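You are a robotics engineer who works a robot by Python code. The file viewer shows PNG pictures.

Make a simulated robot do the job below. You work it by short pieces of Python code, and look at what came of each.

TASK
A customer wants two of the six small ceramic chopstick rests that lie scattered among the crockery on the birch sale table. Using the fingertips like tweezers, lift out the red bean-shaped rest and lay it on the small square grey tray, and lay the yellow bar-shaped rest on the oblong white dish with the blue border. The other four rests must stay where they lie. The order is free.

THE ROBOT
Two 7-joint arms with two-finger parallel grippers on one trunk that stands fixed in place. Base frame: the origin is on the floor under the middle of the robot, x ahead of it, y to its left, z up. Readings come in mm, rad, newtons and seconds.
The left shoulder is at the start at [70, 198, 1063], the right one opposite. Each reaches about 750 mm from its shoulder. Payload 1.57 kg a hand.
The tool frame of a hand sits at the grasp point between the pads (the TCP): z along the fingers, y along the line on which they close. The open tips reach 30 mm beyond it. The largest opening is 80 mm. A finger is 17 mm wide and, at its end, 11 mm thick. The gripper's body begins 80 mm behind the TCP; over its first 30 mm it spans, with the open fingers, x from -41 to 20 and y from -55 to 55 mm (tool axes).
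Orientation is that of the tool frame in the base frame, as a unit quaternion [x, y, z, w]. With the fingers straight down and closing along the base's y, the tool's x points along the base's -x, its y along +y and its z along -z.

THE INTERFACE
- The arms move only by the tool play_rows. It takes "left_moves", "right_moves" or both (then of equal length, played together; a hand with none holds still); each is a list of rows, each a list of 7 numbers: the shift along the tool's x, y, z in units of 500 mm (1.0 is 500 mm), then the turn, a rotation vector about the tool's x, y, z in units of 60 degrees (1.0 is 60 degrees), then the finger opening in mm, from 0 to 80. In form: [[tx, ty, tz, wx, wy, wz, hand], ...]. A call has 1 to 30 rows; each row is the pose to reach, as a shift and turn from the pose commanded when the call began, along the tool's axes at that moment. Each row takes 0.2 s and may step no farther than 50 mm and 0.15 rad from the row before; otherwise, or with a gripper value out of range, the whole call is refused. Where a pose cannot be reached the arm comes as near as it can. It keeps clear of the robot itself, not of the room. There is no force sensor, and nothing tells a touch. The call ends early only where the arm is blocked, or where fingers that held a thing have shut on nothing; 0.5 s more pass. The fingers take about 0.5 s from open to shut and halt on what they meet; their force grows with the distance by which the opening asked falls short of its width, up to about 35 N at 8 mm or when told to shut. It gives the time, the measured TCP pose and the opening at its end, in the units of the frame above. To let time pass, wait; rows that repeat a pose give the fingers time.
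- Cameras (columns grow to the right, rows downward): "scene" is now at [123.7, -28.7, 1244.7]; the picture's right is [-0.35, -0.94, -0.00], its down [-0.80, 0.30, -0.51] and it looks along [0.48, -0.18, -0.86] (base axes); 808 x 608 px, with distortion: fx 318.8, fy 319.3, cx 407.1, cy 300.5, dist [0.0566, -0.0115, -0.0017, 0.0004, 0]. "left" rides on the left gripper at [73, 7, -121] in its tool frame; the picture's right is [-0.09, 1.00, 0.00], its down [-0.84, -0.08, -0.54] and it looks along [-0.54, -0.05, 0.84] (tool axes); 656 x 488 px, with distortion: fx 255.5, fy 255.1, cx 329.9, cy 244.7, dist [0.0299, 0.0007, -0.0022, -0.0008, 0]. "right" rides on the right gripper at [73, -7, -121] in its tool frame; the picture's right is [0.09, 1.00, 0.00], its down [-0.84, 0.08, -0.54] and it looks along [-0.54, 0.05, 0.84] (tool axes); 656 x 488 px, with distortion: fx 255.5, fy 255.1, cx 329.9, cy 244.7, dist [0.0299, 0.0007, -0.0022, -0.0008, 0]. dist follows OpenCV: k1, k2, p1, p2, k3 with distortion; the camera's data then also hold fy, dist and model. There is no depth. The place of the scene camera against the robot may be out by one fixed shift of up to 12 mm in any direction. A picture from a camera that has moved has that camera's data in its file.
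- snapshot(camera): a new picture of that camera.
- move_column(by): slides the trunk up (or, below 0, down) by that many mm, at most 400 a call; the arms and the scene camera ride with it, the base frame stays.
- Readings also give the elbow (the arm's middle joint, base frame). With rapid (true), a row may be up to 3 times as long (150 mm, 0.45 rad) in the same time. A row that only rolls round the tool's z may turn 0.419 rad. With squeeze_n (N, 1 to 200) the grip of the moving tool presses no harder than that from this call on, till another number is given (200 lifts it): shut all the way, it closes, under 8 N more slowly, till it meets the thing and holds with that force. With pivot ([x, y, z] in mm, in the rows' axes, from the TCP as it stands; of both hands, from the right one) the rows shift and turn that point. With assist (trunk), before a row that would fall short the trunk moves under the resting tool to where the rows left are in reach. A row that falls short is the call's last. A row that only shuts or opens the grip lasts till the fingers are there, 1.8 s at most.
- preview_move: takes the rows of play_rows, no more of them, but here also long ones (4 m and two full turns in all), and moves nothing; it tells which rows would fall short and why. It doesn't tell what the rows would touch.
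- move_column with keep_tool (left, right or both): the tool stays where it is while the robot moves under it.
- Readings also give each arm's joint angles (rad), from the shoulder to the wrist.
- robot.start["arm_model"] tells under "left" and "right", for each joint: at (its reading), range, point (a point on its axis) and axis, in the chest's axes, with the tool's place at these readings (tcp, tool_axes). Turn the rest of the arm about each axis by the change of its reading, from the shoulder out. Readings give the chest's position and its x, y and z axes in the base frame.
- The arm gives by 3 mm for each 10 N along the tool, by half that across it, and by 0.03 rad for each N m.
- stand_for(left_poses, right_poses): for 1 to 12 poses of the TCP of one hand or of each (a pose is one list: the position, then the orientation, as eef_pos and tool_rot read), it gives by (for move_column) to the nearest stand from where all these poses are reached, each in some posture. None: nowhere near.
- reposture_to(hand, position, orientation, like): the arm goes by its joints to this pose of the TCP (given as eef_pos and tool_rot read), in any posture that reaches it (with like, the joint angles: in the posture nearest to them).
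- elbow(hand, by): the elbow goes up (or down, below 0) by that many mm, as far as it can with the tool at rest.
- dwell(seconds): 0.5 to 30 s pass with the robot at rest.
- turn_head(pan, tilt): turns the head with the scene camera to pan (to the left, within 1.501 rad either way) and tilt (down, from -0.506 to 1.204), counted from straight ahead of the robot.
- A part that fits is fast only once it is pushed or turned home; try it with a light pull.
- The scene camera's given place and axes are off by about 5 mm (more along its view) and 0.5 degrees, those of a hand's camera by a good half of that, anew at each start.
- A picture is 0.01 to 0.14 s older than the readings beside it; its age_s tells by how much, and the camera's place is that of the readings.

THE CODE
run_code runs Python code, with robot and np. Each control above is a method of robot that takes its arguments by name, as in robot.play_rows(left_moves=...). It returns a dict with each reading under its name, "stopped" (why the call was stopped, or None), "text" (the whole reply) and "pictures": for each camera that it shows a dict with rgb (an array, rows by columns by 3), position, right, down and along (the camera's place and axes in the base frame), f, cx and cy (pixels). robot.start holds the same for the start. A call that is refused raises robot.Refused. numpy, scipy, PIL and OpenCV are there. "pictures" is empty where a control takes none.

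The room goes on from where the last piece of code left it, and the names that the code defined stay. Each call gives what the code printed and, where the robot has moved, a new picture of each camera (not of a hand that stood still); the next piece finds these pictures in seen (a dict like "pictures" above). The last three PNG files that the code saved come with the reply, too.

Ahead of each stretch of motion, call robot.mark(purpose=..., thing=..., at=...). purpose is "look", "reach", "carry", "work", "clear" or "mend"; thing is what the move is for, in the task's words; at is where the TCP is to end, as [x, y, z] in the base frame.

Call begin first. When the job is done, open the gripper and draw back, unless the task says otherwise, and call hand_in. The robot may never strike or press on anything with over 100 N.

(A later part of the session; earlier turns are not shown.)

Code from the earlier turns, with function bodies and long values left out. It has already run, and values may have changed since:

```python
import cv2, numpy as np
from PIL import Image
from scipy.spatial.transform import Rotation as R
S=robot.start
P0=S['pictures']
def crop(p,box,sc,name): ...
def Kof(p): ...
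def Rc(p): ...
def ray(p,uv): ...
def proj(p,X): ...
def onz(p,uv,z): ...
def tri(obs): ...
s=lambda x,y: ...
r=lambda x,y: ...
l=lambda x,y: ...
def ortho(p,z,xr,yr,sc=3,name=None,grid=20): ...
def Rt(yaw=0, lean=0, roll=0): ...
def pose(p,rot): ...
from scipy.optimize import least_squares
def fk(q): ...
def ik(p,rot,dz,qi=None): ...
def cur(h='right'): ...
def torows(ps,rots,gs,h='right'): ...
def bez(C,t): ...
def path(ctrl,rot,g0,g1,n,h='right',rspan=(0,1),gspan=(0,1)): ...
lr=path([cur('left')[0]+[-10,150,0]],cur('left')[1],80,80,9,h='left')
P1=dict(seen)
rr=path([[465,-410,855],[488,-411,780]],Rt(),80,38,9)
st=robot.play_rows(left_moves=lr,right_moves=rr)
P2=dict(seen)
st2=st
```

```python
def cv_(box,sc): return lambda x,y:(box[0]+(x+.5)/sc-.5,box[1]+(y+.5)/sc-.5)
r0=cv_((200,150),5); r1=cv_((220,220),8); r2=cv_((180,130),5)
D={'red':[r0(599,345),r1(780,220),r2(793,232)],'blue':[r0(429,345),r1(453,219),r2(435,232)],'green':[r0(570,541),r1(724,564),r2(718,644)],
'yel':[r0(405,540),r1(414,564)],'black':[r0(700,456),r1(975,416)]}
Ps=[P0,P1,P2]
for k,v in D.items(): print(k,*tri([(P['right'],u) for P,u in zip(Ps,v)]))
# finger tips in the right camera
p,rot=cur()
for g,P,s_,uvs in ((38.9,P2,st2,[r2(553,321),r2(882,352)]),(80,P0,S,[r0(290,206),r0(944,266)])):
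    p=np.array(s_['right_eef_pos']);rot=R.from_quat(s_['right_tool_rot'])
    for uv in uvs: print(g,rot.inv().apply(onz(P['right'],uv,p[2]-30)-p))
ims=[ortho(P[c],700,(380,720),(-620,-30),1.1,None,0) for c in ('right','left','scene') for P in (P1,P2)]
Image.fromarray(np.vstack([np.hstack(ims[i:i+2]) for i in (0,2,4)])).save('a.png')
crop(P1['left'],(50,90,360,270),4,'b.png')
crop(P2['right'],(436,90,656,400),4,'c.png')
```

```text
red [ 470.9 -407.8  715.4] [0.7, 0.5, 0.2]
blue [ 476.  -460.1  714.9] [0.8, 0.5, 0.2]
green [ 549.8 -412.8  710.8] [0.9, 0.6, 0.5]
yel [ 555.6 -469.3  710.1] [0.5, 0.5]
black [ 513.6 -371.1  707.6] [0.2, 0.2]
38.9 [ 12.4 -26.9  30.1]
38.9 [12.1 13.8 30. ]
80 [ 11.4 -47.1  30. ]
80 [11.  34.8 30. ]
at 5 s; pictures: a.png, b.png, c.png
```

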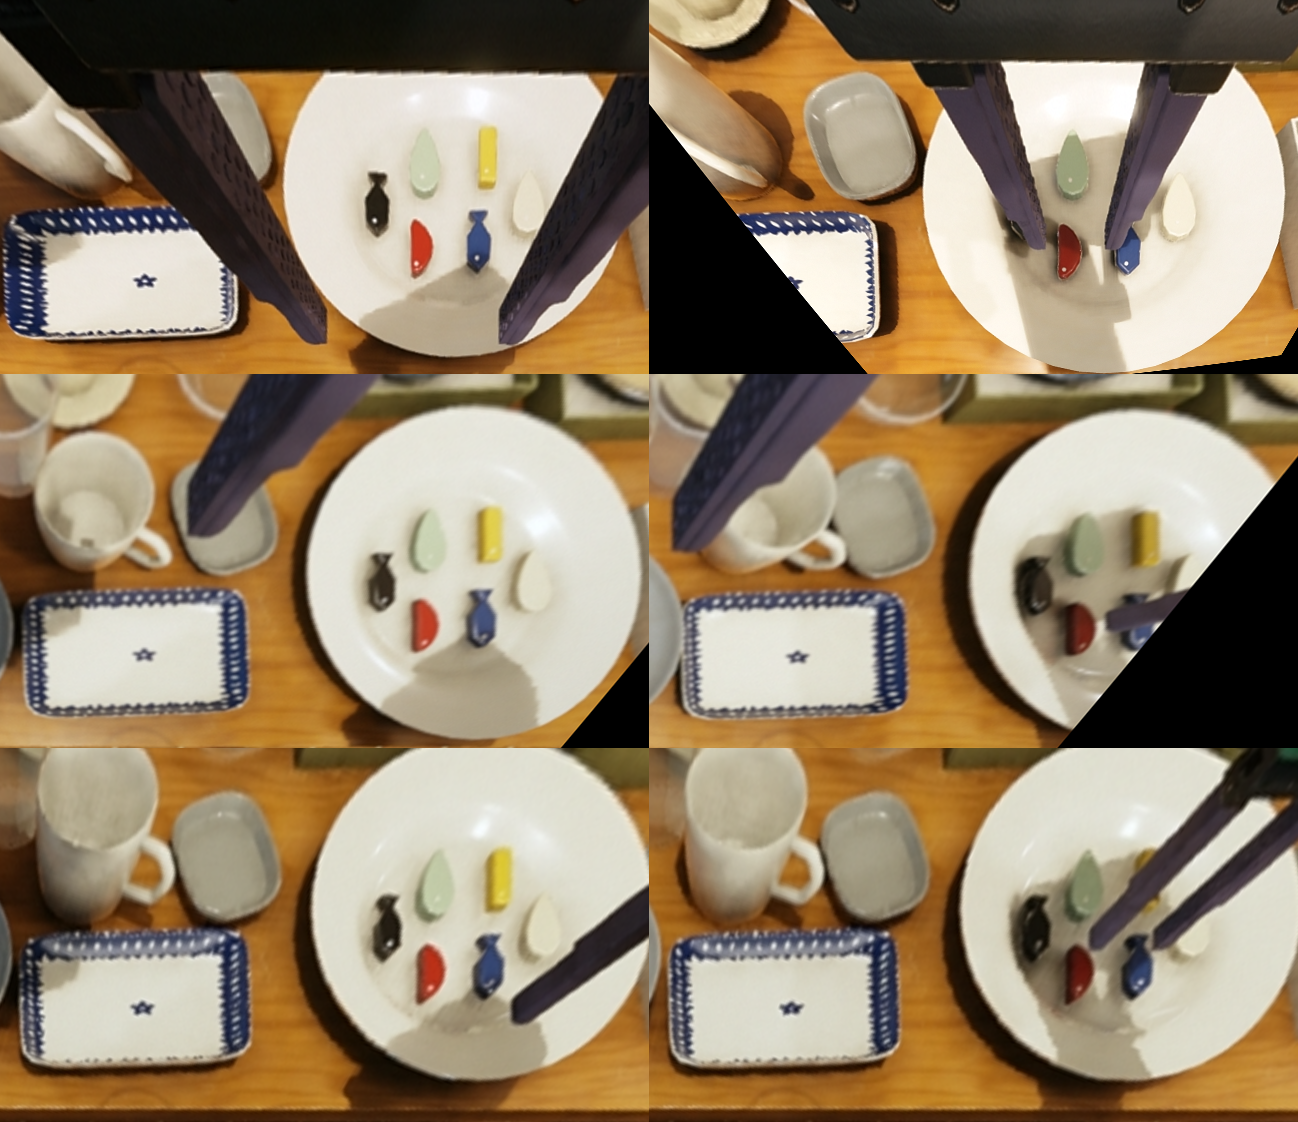

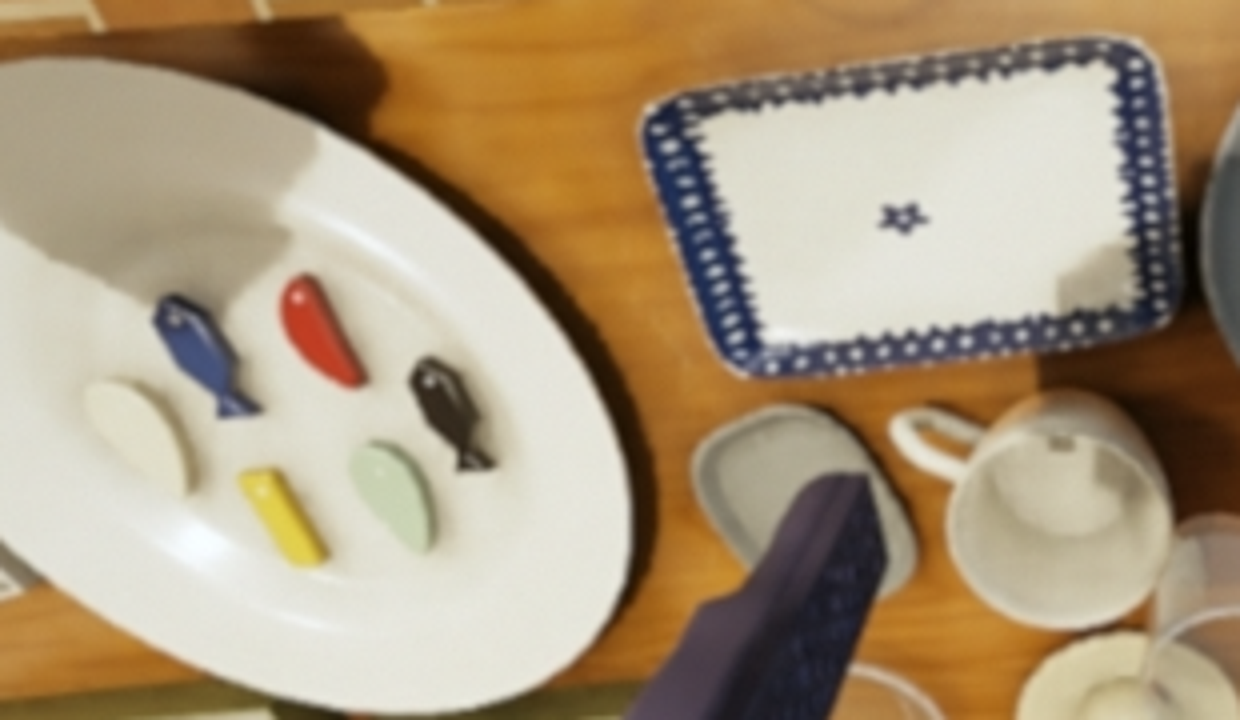

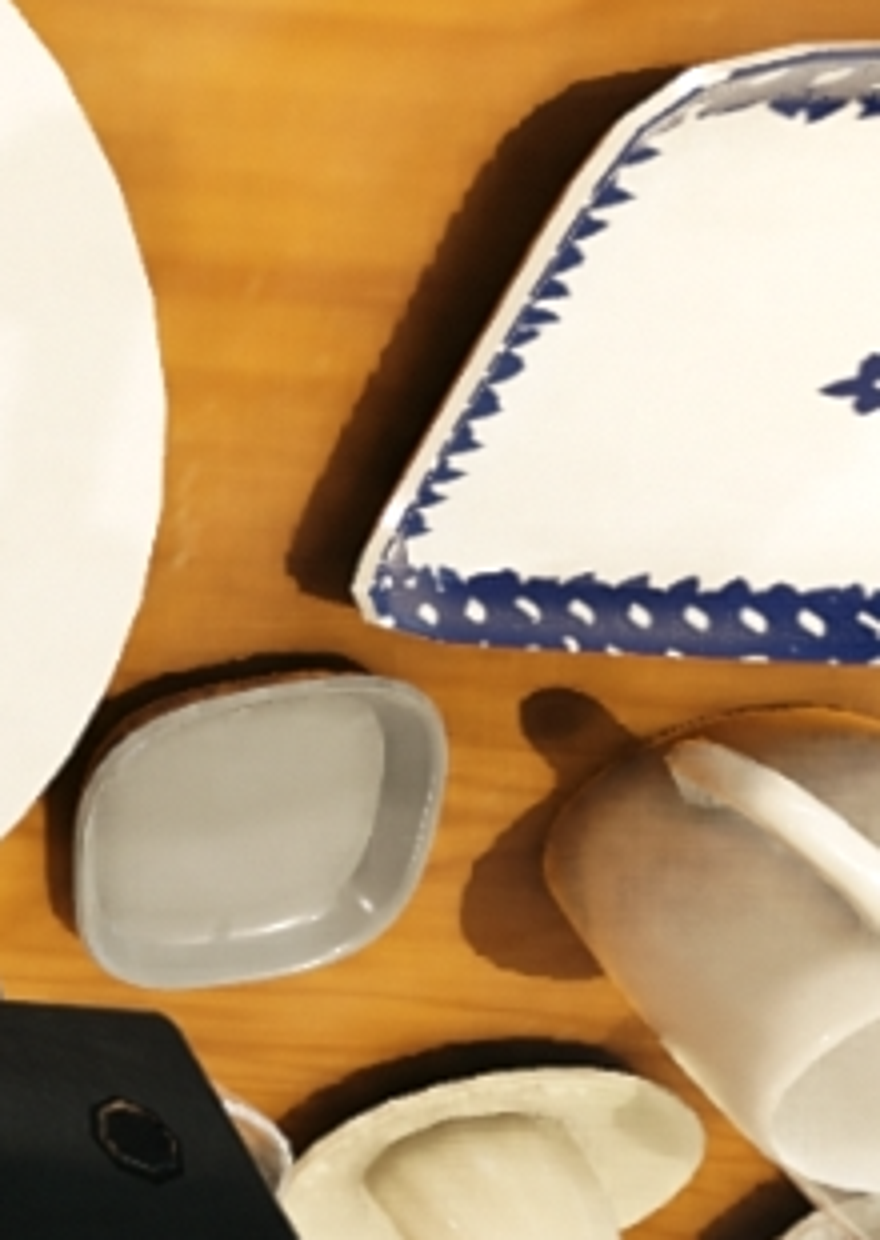

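```python
def cropa(p,box,sc,gam=1):
    a=(255*(p['rgb']/255.)**gam).astype(np.uint8)
    im=Image.fromarray(a).crop(box); return np.array(im.resize((im.width*sc,im.height*sc),Image.BICUBIC))
Image.fromarray(np.vstack([np.hstack([cropa(P1['right'],(225,180,275,230),10,.6),cropa(P1['right'],(370,190,420,240),10,.6)]),
 np.hstack([cropa(P0['left'],(235,200,285,250),10,.6),cropa(P0['left'],(380,190,430,240),10,.6)])])).save('a.png')
Image.fromarray(cropa(P2['right'],(265,180,385,250),10,.6)).save('b.png')
# automatic tracks by patch matching in plane-warped pictures
pics={(c,i):P[c] for i,P in enumerate(Ps) for c in ('right','left','scene')}
def patch(p,X,half,res):
    g=np.arange(-half,half+1)*res; A,B=np.meshgrid(g,g,indexing='ij')
    W=np.c_[X[0]+A.ravel(),X[1]+B.ravel(),np.full(A.size,X[2])]
    Xc=(W-p['position'])@Rc(p).T
    if Xc[:,2].min()<30 or np.abs(Xc[:,:2]/Xc[:,2:]).max()>1.5: return None
    uv=proj(p,W).reshape(A.shape+(2,)).astype(np.float32)
    h,w=p['rgb'].shape[:2]
    if uv.min()<0 or uv[...,0].max()>w-1 or uv[...,1].max()>h-1: return None
    return cv2.remap(cv2.cvtColor(p['rgb'],cv2.COLOR_RGB2GRAY).astype(np.float32),uv[...,0],uv[...,1],cv2.INTER_CUBIC)
def match(pa,pb,X,res,half=12,srch=12,thr=.85):
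    a=patch(pa,X,half,res);b=patch(pb,X,half+srch,res)
    if a is None or b is None: return None
    a=cv2.GaussianBlur(a,(0,0),.8);b=cv2.GaussianBlur(b,(0,0),.8)
    m=cv2.matchTemplate(b,a,cv2.TM_CCOEFF_NORMED);i,j=np.unravel_index(m.argmax(),m.shape)
    if m[i,j]<thr or min(i,j)==0 or max(i,j)==2*srch: return None
    H=np.array([[m[i+1,j]+m[i-1,j]-2*m[i,j],(m[i+1,j+1]+m[i-1,j-1]-m[i+1,j-1]-m[i-1,j+1])/4],[0,m[i,j+1]+m[i,j-1]-2*m[i,j]]]);H[1,0]=H[0,1]
    if np.linalg.eigvalsh(H).max()>-.012: return None
    d=-np.linalg.solve(H,[(m[i+1,j]-m[i-1,j])/2,(m[i,j+1]-m[i,j-1])/2])
    return proj(pb,X+np.r_[(np.array([i,j])+d-srch)*res,0])[0]
tracks=[]
for ref in [('right',0),('left',1),('scene',1)]:
    p=pics[ref];g=cv2.cvtColor(p['rgb'],cv2.COLOR_RGB2GRAY)
    for uv in cv2.goodFeaturesToTrack(g,500,.01,10)[:,0]:
        o,d=ray(p,uv)
        if d[2]>-.3: continue
        X=onz(p,uv,708)
        fl=X[0]<365
        if fl: X=onz(p,uv,0)
        elif X[0]>800 or X[1]<-800 or X[1]>350: continue
        ob={ref:np.array(uv,float)}
        for k,q in pics.items():
            if k==ref: continue
            u=match(p,q,X,4 if fl else 1.4)
            if u is not None: ob[k]=u
        if len(ob)>=4 and len({k[0] for k in ob})>=2: tracks.append((fl,ob))
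print(len(tracks),sum(t[0] for t in tracks),{k:sum(k in t[1] for t in tracks) for k in pics})
```

```text
100 60 {('right', 0): 84, ('left', 0): 39, ('scene', 0): 71, ('right', 1): 73, ('left', 1): 45, ('scene', 1): 69, ('right', 2): 3, ('left', 2): 38, ('scene', 2): 54}
at 5 s; pictures: a.png, b.png
```

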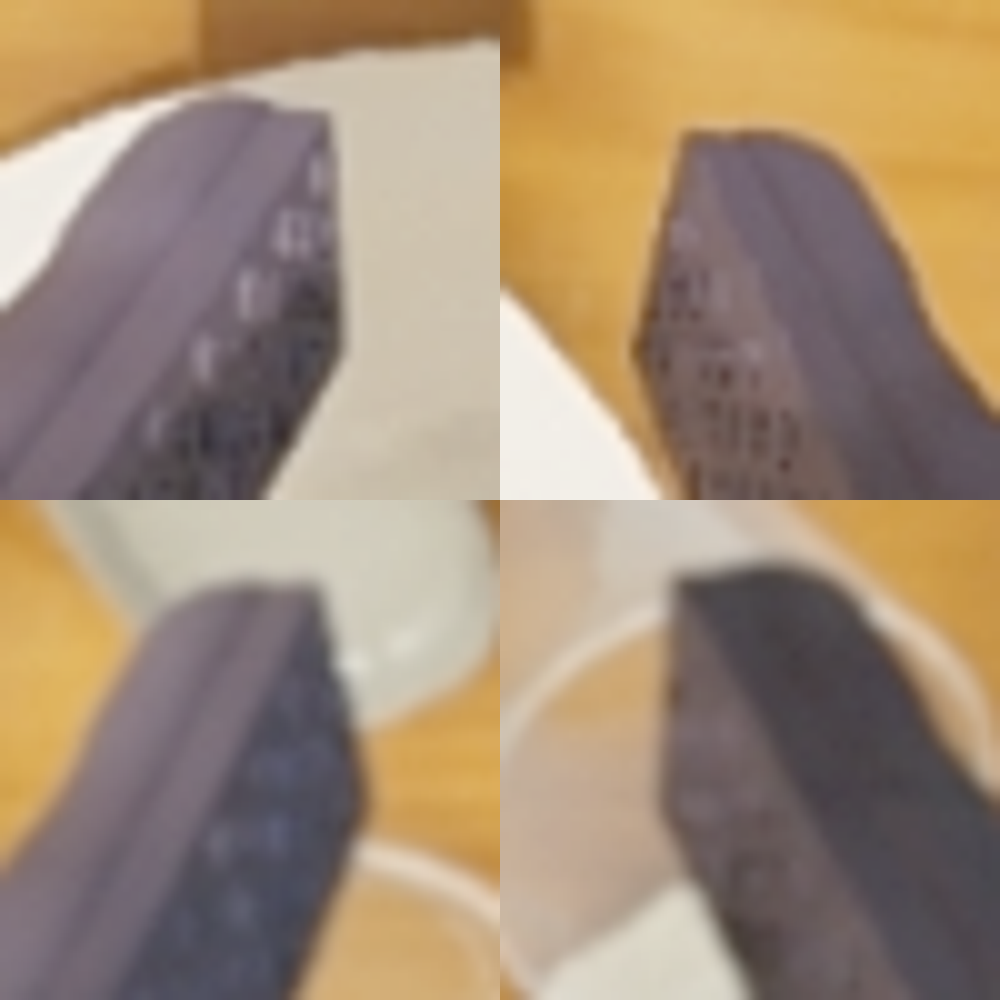

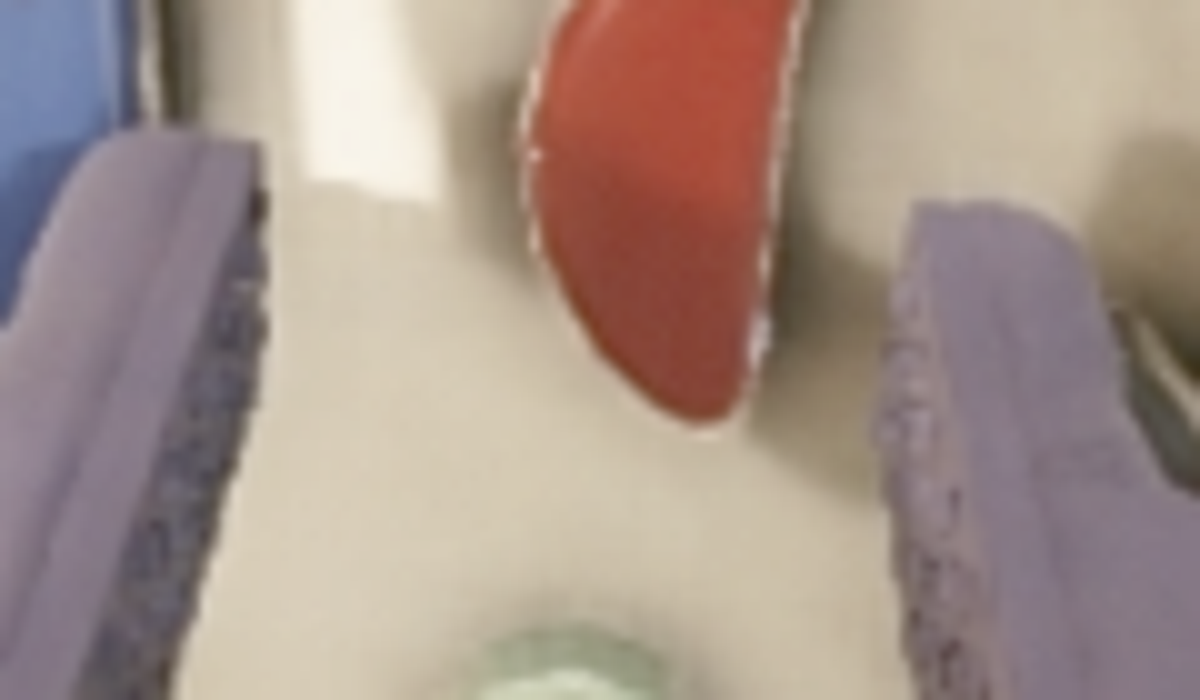

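```python
import time
from scipy.sparse import lil_matrix
a_=cv_((225,180),10);b_=cv_((370,190),10);c_=cv_((235,200),10);d_=cv_((380,190),10);e_=cv_((265,180),10);s2=cv_((450,120),7)
states={0:S,2:st2,1:{'right_eef_pos':[364.5,-399.4,870.9],'right_tool_rot':[-0.001,1,0,0]}}
# (pic, hand, sx, sy, gap, uv)
FO=[(('right',i),'right',sx,sy,80,uv) for i in (0,1) for sx,sy,uv in [(1,-1,a_(332,112)),(-1,-1,a_(346,352)),(1,1,b_(184,131)),(-1,1,b_(133,355))]]
FO+=[(('left',i),'left',sx,sy,80.1,uv) for i in (0,2) for sx,sy,uv in [(1,-1,c_(320,83)),(-1,-1,c_(370,303)),(1,1,d_(172,75)),(-1,1,d_(162,310))]]
FO+=[(('right',2),'right',1,-1,38.9,e_(260,142)),(('right',2),'right',1,1,38.9,e_(914,203))]
for k,h,sx,sy,g,uv in FO:
    s_=states[k[1]];p=np.array(s_[h+'_eef_pos']);rot=R.from_quat(s_[h+'_tool_rot'])
    print(k,rot.inv().apply(onz(pics[k],uv,p[2]-30)-p),rot.inv().apply(pics[k]['position']-p))
l1=cv_((50,90),4);l0=cv_((50,80),4);s0=cv_((330,150),4);r2c=cv_((436,90),4)
man={k:{('right',i):u for i,u in enumerate(v)} for k,v in D.items()}
man['red'].update({('left',1):l1(298,297),('scene',2):s2(521,628)})
man['blue'].update({('left',1):l1(174,317),('scene',2):s2(677,561)})
man['green'].update({('left',1):l1(378,467),('scene',2):s2(397,441)})
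man['yel'].update({('left',1):l1(262,492)})
man['black'].update({('left',1):l1(432,379),('scene',2):s2(335,570)})
man['star']={('right',2):r2c(877,384),('left',1):l1(903,217),('left',0):l0(934,217),('scene',0):s0(301,508)}
def starc(p):
    g=patch(p,np.array([465,-158,700.]),22,1.);w=np.clip(np.median(g)-g-25,0,None);A,B=np.mgrid[-22:23,-22:23]
    return proj(p,[465+(A*w).sum()/w.sum(),-158+(B*w).sum()/w.sum(),700])[0]
for k in [('right',0),('right',1),('left',2),('scene',1),('scene',2)]: man['star'][k]=starc(pics[k])
cams=['right','left','scene']
def corr(p,m,e=np.zeros(6)):
    q=dict(p);M=Rc(p);q['position']=p['position']+M.T@(m[:3]+e[:3])
    M=R.from_rotvec((m[3:]+e[3:])/1000).as_matrix()@M;q['right'],q['down'],q['along']=M;return q
def fproj(p,X):
    c=(X-p['position'])@Rc(p).T;x=c[:,0]/c[:,2];y=c[:,1]/c[:,2];k1,k2,p1,p2,_=p['dist'];r2_=x*x+y*y;f=1+k1*r2_+k2*r2_**2
    return np.c_[p['f']*(x*f+2*p1*x*y+p2*(r2_+2*x*x))+p['cx'],p['fy']*(y*f+p1*(r2_+2*y*y)+2*p2*x*y)+p['cy']]
def BA(tracks):
    T=[(False,v) for v in man.values()]+tracks;keys=list(pics);nk=len(keys)
    X0=np.array([onz(pics[list(o)[0]],list(o.values())[0],0 if fl else 708) for fl,o in T]);fl=np.array([t[0] for t in T])
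    idx={k:[i for i,t in enumerate(T) if k in t[1]] for k in keys};UV={k:np.array([T[i][1][k] for i in idx[k]]).reshape(-1,2) for k in keys}
    nc=18+6*nk+3
    def f(x,det=False):
        m=x[:18].reshape(3,6);e=x[18:18+6*nk].reshape(nk,6);a,eg,zt=x[nc-3:nc];X=x[nc:].reshape(-1,3)
        Q={k:corr(pics[k],m[cams.index(k[0])],e[j]) for j,k in enumerate(keys)}
        res=[];er=np.zeros(len(T))
        for k in keys:
            d=(fproj(Q[k],X[idx[k]])-UV[k])/.35;n=(d**2).sum(1,keepdims=True)+1e-9
            er[idx[k]]=np.maximum(er[idx[k]],.35*np.sqrt(n[:,0]))
            res.append((d*np.sqrt(4*np.log1p(n/4)/n)).ravel())
        if det: return Q,X,er,m,(a,eg,zt),e
        for k,h,sx,sy,g,uv in FO:
            s_=states[k[1]];W=np.array(s_[h+'_eef_pos'])+R.from_quat(s_[h+'_tool_rot']).apply([sx*a,sy*(g/2+eg),zt])
            res.append((fproj(corr(pics[k],m[cams.index(k[0])]),W[None])[0]-uv)/1.2)
        res+=[(m/np.array([[3,3,4,5,5,5],[3,3,4,5,5,5],[9,9,10,9,9,9]])).ravel(),(e/np.array([.8,.8,.8,1.5,1.5,1.5])).ravel(),[(a-8.5)/1,eg/.7,(zt-30)/.7],X[fl,2]/2]
        return np.concatenate(res)
    x=np.r_[np.zeros(nc-3),8.5,0,30,X0.ravel()]
    rows=np.concatenate([np.repeat(idx[k],2) for k in keys]).astype(int);N=len(f(x))
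    own=np.full(N,-1);own[:len(rows)]=rows;own[N-fl.sum():]=np.where(fl)[0];ok=np.where(own>=0)[0]
    lam=1e-3
    for it in range(40):
        r_=f(x);J=np.zeros((N,len(x)))
        for j in range(nc): y=x.copy();y[j]+=1e-3;J[:,j]=(f(y)-r_)/1e-3
        for j in range(3): y=x.copy();y[nc+j::3]+=1e-3;J[ok,nc+3*own[ok]+j]=((f(y)-r_)/1e-3)[ok]
        H=J.T@J;dx=-np.linalg.solve(H+1e-4*np.eye(len(x)),J.T@r_)
        ss=[1,.5,.25,.1,.03];c=[(f(x+s_*dx)**2).sum() for s_ in ss];x=x+ss[int(np.argmin(c))]*dx
        if (r_**2).sum()-min(c)<.02: break
    sd=np.sqrt(np.diag(np.linalg.inv(H+1e-4*np.eye(len(x)))))
    Q,X,er,m,fg,e=f(x,True);print('it',it,'cost',min(c),N,len(x));print(m,np.array(fg))
    for i,k in enumerate(man): print(k,X[i],sd[nc+3*i:nc+3*i+3],round(er[i],2))
    return Q,X,er,m,e
t=time.time();Q,X,er,M_,e=BA(tracks);print(time.time()-t)
tracks2=[t for t,e_1 in zip(tracks,er[len(man):]) if e_1<1];print(len(tracks2))
Q,X,er,M_,e=BA(tracks2);print(e)
```

```text
('right', 0) [ 11.5 -47.   30. ] [  72.7   -8.  -120.8]
('right', 0) [ -4.9 -47.2  30. ] [  72.7   -8.  -120.8]
('right', 0) [11.1 34.5 30. ] [  72.7   -8.  -120.8]
('right', 0) [-5.  34.5 30. ] [  72.7   -8.  -120.8]
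('right', 1) [ 14.2 -47.4  30. ] [  74.6   -9.2 -118.5]
('right', 1) [ -1.9 -47.5  30. ] [  74.6   -9.2 -118.5]
('right', 1) [13.8 32.9 30. ] [  74.6   -9.2 -118.5]
('right', 1) [-2. 33. 30.] [  74.6   -9.2 -118.5]
('left', 0) [  6.9 -39.9  29.9] [  71.9    6.8 -120. ]
('left', 0) [ -9.2 -40.2  29.9] [  71.9    6.8 -120. ]
('left', 0) [ 6.5 42.5 30.1] [  71.9    6.8 -120. ]
('left', 0) [-10.   42.6  30.1] [  71.9    6.8 -120. ]
('left', 2) [  7.9 -41.1  29.9] [  72.5    6.  -120.7]
('left', 2) [ -8.2 -41.4  29.9] [  72.5    6.  -120.7]
('left', 2) [ 7.3 41.5 30.1] [  72.5    6.  -120.7]
('left', 2) [-9.2 41.7 30.1] [  72.5    6.  -120.7]
('right', 2) [ 12.5 -26.7  30.1] [  73.    -8.  -118.8]
('right', 2) [12.2 13.7 30. ] [  73.    -8.  -118.8]
it 11 cost 1025.9210048222285 1185 393
[[ 6.5  4.6  0.7 -0.1  0.4  2.3]
 [-1.2 -1.3 -0.2  3.8 -3.2  4.5]
 [ 6.4 -1.   7.3 13.8 -2.4  5.4]] [ 8.1  1.  29.9]
red [ 473.4 -401.   719.2] [0.9 0.6 1.5] 0.32
blue [ 478.2 -452.7  719.7] [1.  0.7 1.5] 0.45
green [ 547.7 -405.9  719.6] [1.1 0.6 1.6] 0.86
yel [ 554.  -461.3  718.4] [1.1 0.8 1.6] 0.26
black [ 510.2 -365.4  718.9] [1.  0.6 1.5] 0.31
star [ 464.3 -160.1  708. ] [0.9 0.6 1.3] 0.52
1.4206733703613281
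73
it 6 cost 191.4332531495709 921 312
[[ 6.5  4.5  1.7 -0.4  0.6  3.2]
 [-1.2 -1.3  0.1  3.8 -3.1  4.8]
 [ 6.9 -0.2  9.2 13.4 -2.6  6. ]] [ 8.1  0.9 29.9]
red [ 473.5 -401.2  718.5] [0.9 0.6 1.5] 0.48
blue [ 478.4 -452.7  719.1] [1.  0.7 1.6] 0.41
green [ 547.6 -406.   719. ] [1.1 0.6 1.6] 0.58
yel [ 554.1 -461.3  717.8] [1.2 0.8 1.7] 0.43
black [ 510.3 -365.6  718.1] [1.  0.6 1.5] 0.33
star [ 464.4 -160.4  707. ] [1.  0.6 1.3] 0.28
[[-0.3 -0.7  1.3  0.2 -0.   0.1]
 [-0.7  0.3 -0.4 -0.8 -0.1  1.4]
 [ 0.2  0.2  0.1  0.   0.   0.1]
 [ 0.6  0.3 -0.2 -0.4  1.   0.1]
 [-0.3  0.4 -0.1 -0.3  1.  -2. ]
 [-0.2 -0.1  0.   0.2 -0.1  0.1]
 [ 0.1 -0.2 -0.8 -0.3 -0.9  0.1]
 [ 0.8  0.1  0.2  1.9 -1.1  1. ]
 [ 0.  -0.  -0.   0.2 -0.  -0. ]]
at 5 s; pictures: none, as the robot has not moved
```

```python
OFF={'right':np.array([73,-7,-121.]),'left':np.array([73,7,-121.])}
old=states;states={}
for i in range(3):
    states[i]={}
    for h in ('right','left'):
        q=old[i].get(h+'_tool_rot',[0,1,.001,-.001]);states[i][h+'_tool_rot']=q
        states[i][h+'_eef_pos']=Ps[i][h]['position']-R.from_quat(q).apply(OFF[h])
Q,X,er,M_,e=BA(tracks2)
print('tcp now',states[2]['right_eef_pos']+Q[('right',2)]['position']-corr(P2['right'],M_[0])['position'])
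zt=717.5
# thickness: top edge and bottom edge of a near face
def hgt(p,top,bot):
    T=onz(p,top,zt);o,d=ray(p,bot);t=((T-o)[:2]@d[:2])/(d[:2]@d[:2]);return T,o+t*d
print('yel',*hgt(Q[('right',1)],r1(412,526),r1(413,495)))
print('green',*hgt(Q[('right',1)],r1(712,510),r1(714,480)),*hgt(Q[('right',2)],r2(706,586),r2(708,560)))
print('red',*hgt(Q[('right',1)],r1(790,178),r1(792,153)))
a=ortho(Q[('right',2)],zt,(440,610),(-530,-340),4,None,10);b=ortho(Q[('right',1)],zt,(440,610),(-530,-340),4,None,10)
Image.fromarray(np.hstack([a,b])).save('a.png')
ims=[ortho(Q[k],715,(500,660),(-300,-140),3,None,20) for k in [('right',2),('left',2),('scene',2)]]
Image.fromarray(np.hstack(ims)).save('b.png')
crop(P2['scene'],(290,120,470,260),7,'c.png')
```

```text
it 6 cost 157.86895097734032 921 312
[[ 5.3  3.5  1.4 -1.2  1.3  1.5]
 [-1.7 -0.8  0.3  3.  -2.2  3.3]
 [ 7.2 -0.4  9.2 14.1 -3.6  4.6]] [ 8.2  1.  29.8]
red [ 472.9 -402.5  717.8] [0.9 0.6 1.5] 0.44
blue [ 477.6 -454.1  718.4] [1.  0.7 1.6] 0.41
green [ 547.1 -407.4  718.2] [1.1 0.6 1.6] 0.57
yel [ 553.5 -462.8  717.1] [1.2 0.8 1.7] 0.44
black [ 509.8 -366.9  717.4] [1.  0.6 1.5] 0.32
star [ 464.1 -161.3  706.4] [1.  0.6 1.3] 0.29
tcp now [ 484.9 -412.   780.2]
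yel [ 543.5 -462.8  717.5] [ 543.2 -464.1  709.7]
green [ 534.9 -410.3  717.5] [ 534.9 -410.6  709.5] [ 535.6 -410.5  717.5] [ 535.6 -410.4  709. ]
red [ 464.8 -401.4  717.5] [ 464.8 -401.4  709.9]
at 5 s; pictures: a.png, b.png, c.png
```

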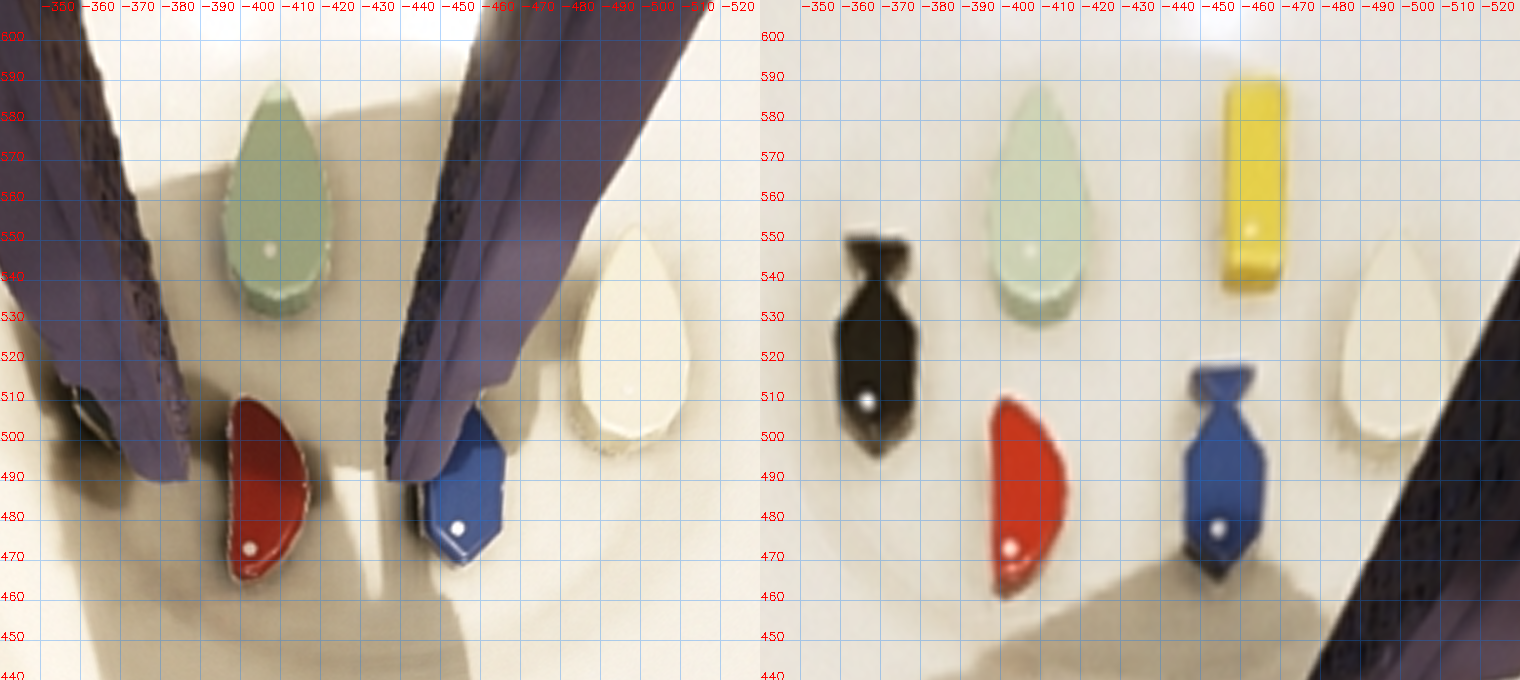

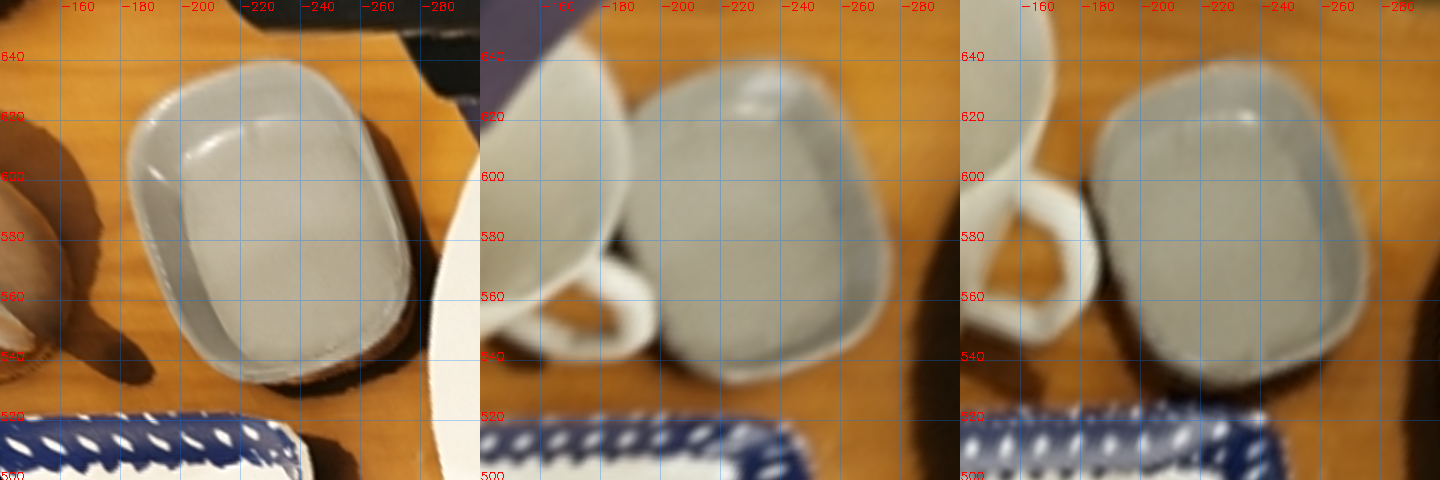

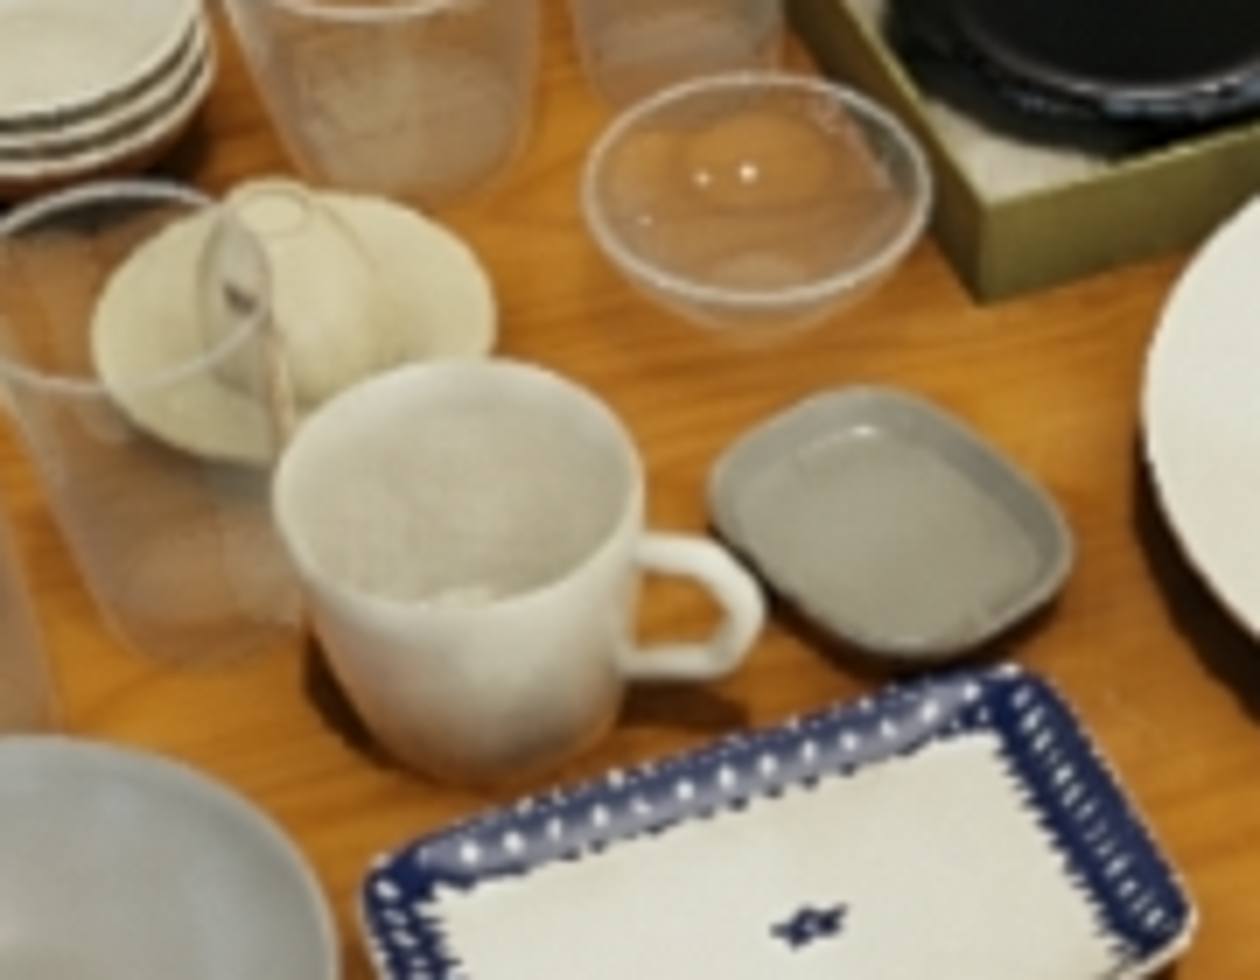

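```python
TP=np.array([484.9,-412.0,780.2]);TR=Rt()
def cur(h='right'): return TP.copy(),TR
def go(ctrl,rot,g0,g1,n,extra=None,**k):
    global st,TP,TR
    kw={a:k.pop(a) for a in ('rspan','gspan') if a in k}
    rows=path(ctrl,rot,g0,g1,n,**kw)
    pv=robot.preview_move(right_moves=rows)['text']
    if 'every row is in reach' not in pv: print(pv); return
    st=robot.play_rows(right_moves=rows,**k);TP=np.array(ctrl[-1],float);TR=rot;rep()
def rep(): print(st['stopped'],{k:v for k,v in st.items() if k in('time','right_eef_pos','right_tool_rot','right_finger_gap','right_joint angles','right_elbow','chest position')})
robot.mark(purpose="reach",thing="red bean-shaped rest",at=[487.7,-407.2,741])
go([[487.7,-407.2,770],[487.7,-407.2,741]],Rt(),34,34,5)
```

```text
None {'time': 5.9, 'right_eef_pos': [488.9, -405.6, 740.5], 'right_tool_rot': [0.001, 1.0, 0.0, -0.002], 'right_finger_gap': 34.0, 'right_joint angles': [-0.929, 2.199, 0.529, 1.487, 2.012, -1.145, 0.255], 'right_elbow': [212.2, -391.1, 1059.5], 'chest position': [2.9, 0.3, 985.0]}
at 6 s; pictures: scene, right
```

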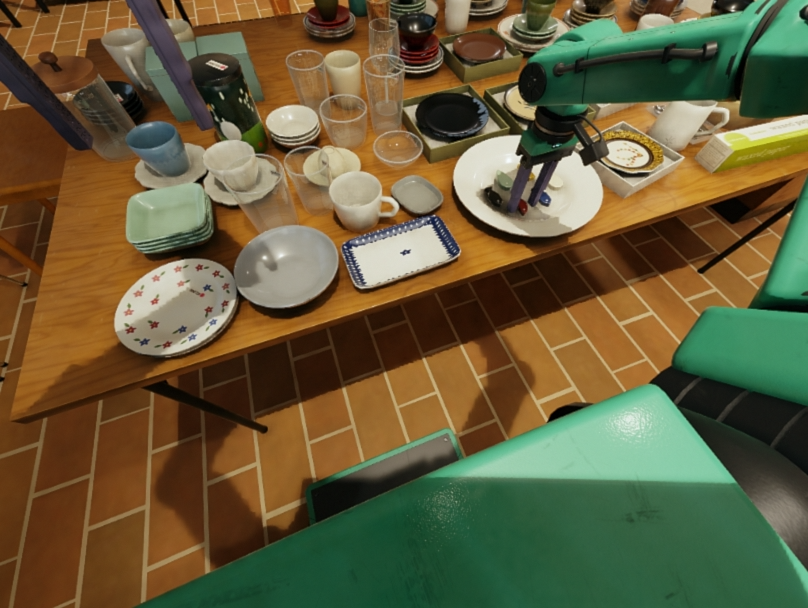

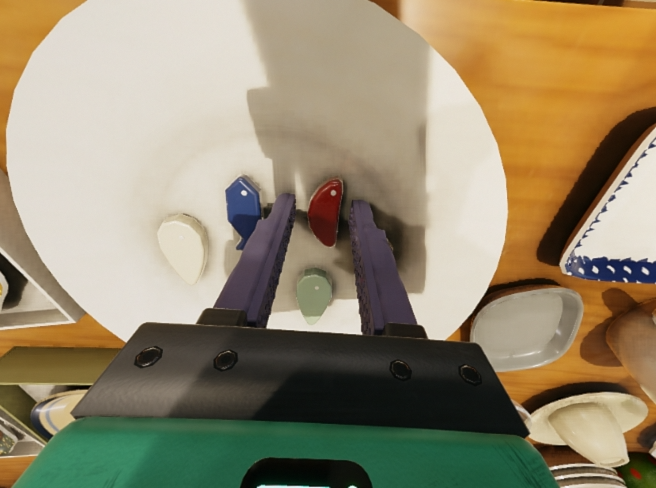

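```python
P3=dict(seen)
crop(P3['right'],(200,150,440,330),5,'a.png');crop(P3['scene'],(470,160,570,240),10,'b.png')
DOT={k:X[i].copy() for i,k in enumerate(man)}
def dot(p,uv,r=5):
    u,v=np.round(uv).astype(int);g=p['rgb'][v-r:v+r+1,u-r:u+r+1].min(2).astype(float)
    m=np.median(g);w=np.clip(g-m-.3*(g[r-2:r+3,r-2:r+3].max()-m),0,None);B,A=np.mgrid[-r:r+1,-r:r+1];w*=A*A+B*B<=r*r
    return np.array([u+(A*w).sum()/w.sum(),v+(B*w).sum()/w.sum()])
q=corr(P3['right'],M_[0]);print(P3['right']['position']-TR.apply(OFF['right']))
ks=['red','blue','green'];U=np.array([dot(q,proj(q,DOT[k])[0]) for k in ks]);print(U,proj(q,[DOT[k] for k in ks]))
o=least_squares(lambda d:(proj(q,np.array([DOT[k] for k in ks])-d)-U).ravel(),np.zeros(3));print(o.x,o.fun,P3['right']['position']-TR.apply(OFF['right'])+o.x)
```

```text
[ 490.3 -407.7  739.2]
[[332.9 191.6]
 [243.8 191. ]
 [316.4 287.5]] [[333.1 189.3]
 [243.3 189.3]
 [316.5 285.2]]
[-1.1 -0.2 -0.7] [ 0.3 -0.2 -0.4  0.5  0.2 -0.5] [ 489.2 -407.9  738.5]
at 6 s; pictures: a.png, b.png
```

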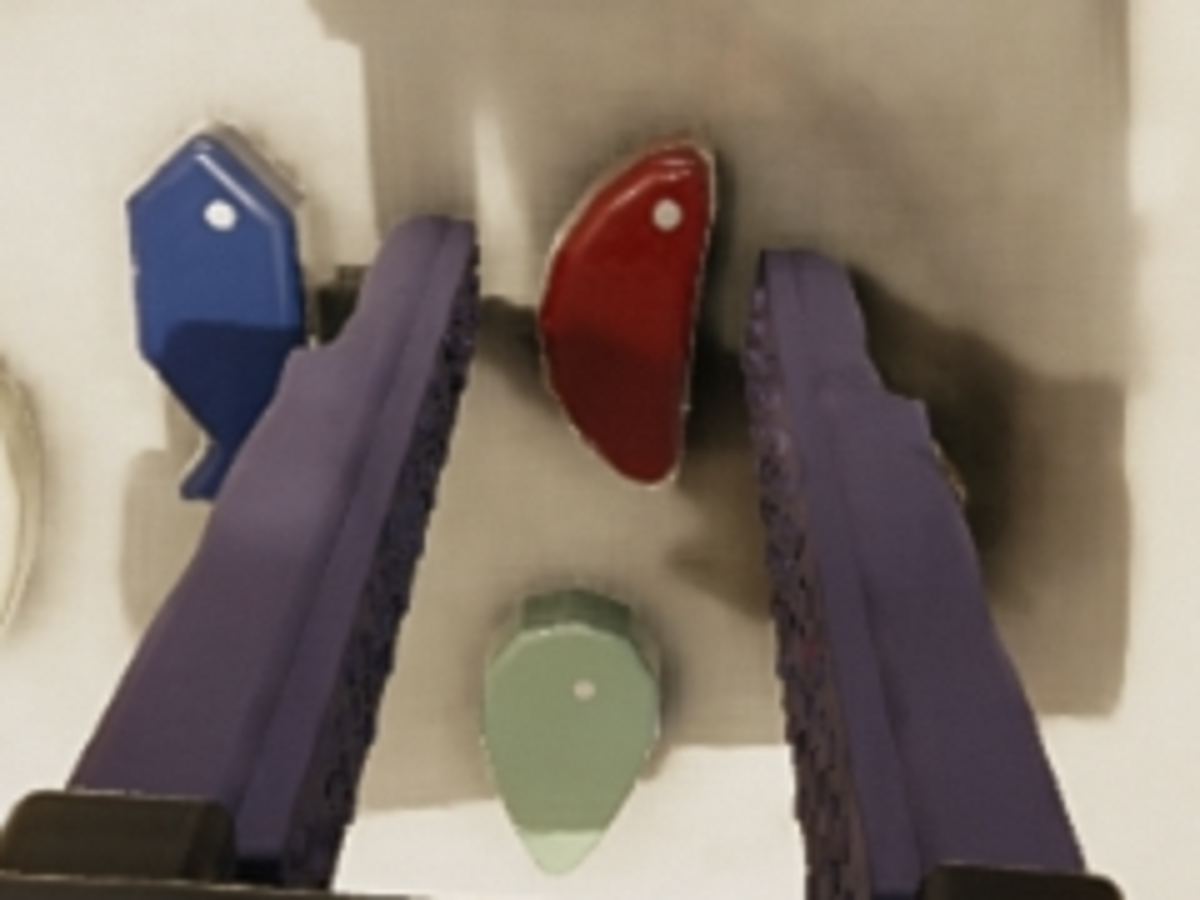

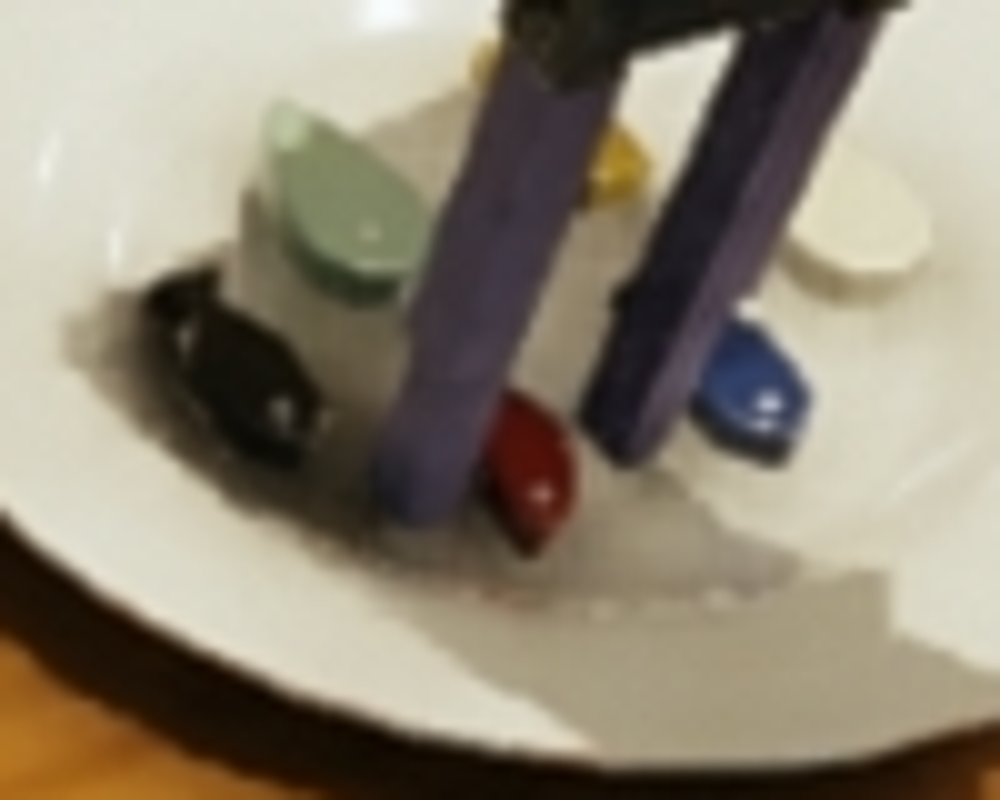

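```python
robot.mark(purpose="reach",thing="red bean-shaped rest",at=[487.7,-407.2,741])
st=robot.play_rows(right_moves=[[0,0,0,0,0,0,0]],squeeze_n=12);rep()
p=robot.snapshot(camera='right')['pictures']['right'];crop(p,(200,150,440,330),5,'a.png');P4={'right':p}
print(p['position']-TR.apply(OFF['right']))
```

```text
None {'time': 7.6, 'right_eef_pos': [490.0, -406.3, 740.2], 'right_tool_rot': [0.0, 1.0, 0.001, -0.001], 'right_finger_gap': 18.9, 'right_joint angles': [-0.925, 2.197, 0.527, 1.494, 2.011, -1.143, 0.257], 'right_elbow': [212.2, -394.1, 1060.5], 'chest position': [2.9, 0.3, 985.0]}
[ 489.6 -406.1  739.2]
at 8 s; pictures: scene, right, a.png
```

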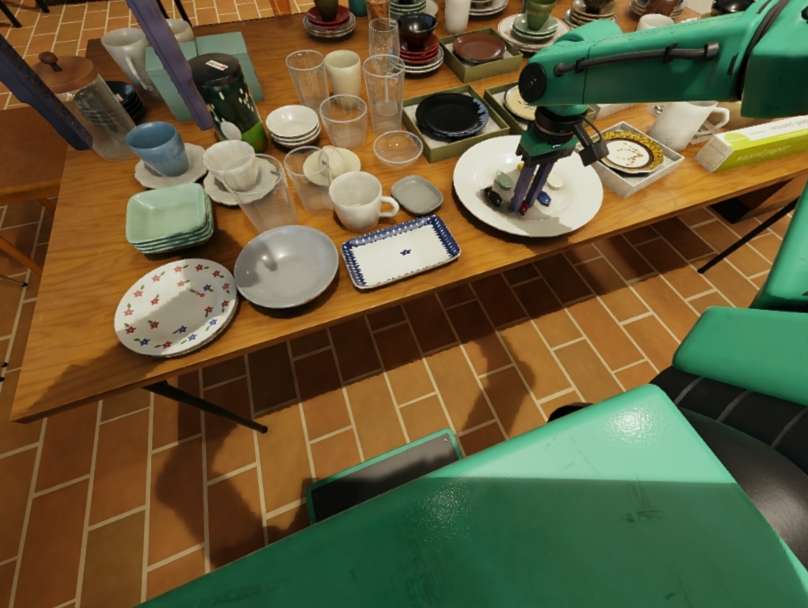

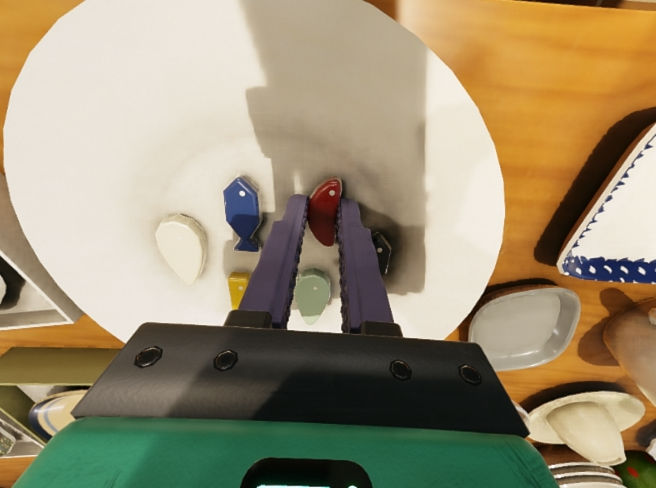

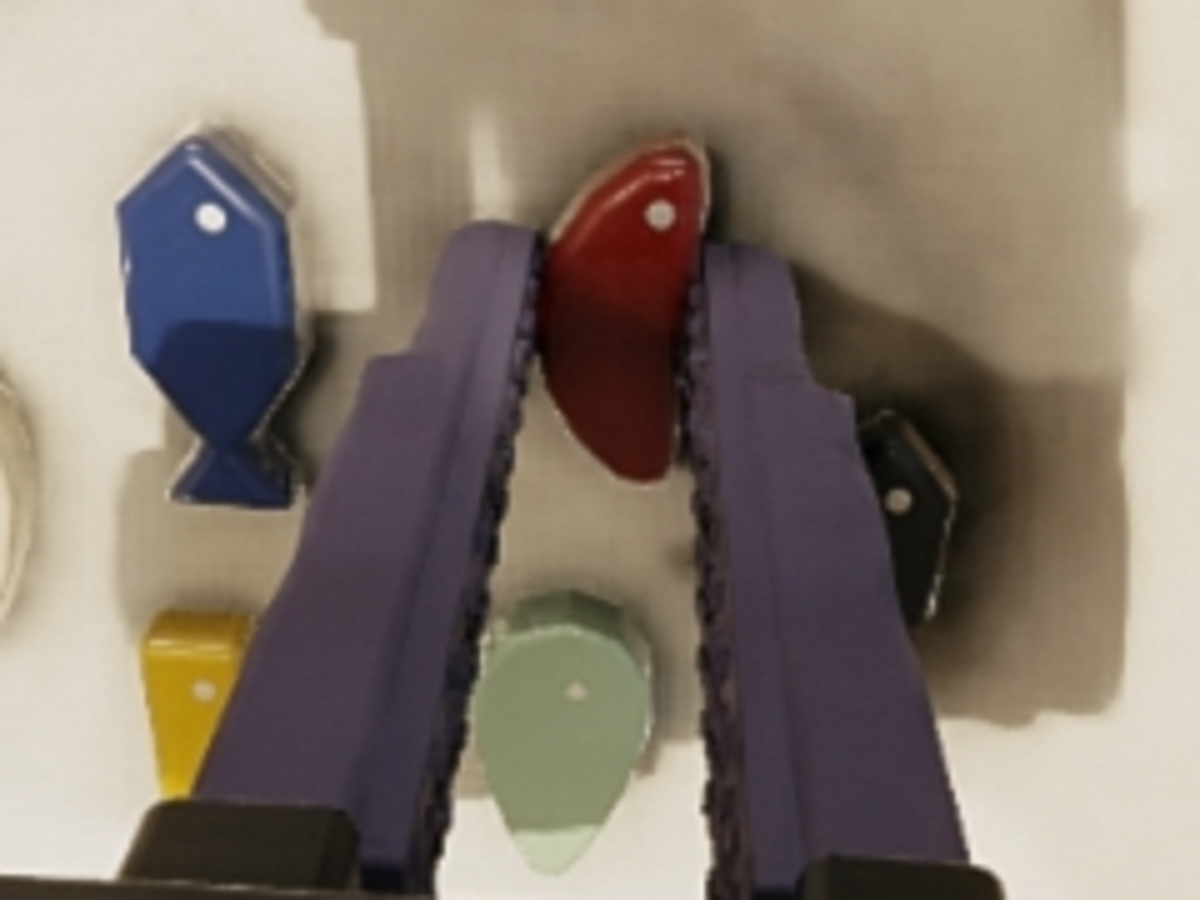

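```python
robot.mark(purpose="carry",thing="red bean-shaped rest",at=[585,-229,737])
go([[487.7,-407.2,845],[575,-240,825],[584.5,-229.5,760]],Rt(15),0,0,13,rspan=(.15,.9))
```

```text
right hand would fall short: row 10, 11, 12, 13 (row 10: joint 1, 2 at its end (1 is at the shoulder); short by 17.0 mm and 0.017 rad; another posture of the arm reaches the last pose; with assist the robot looks for a place from which the rows are in reach)
at 8 s; pictures: scene
```

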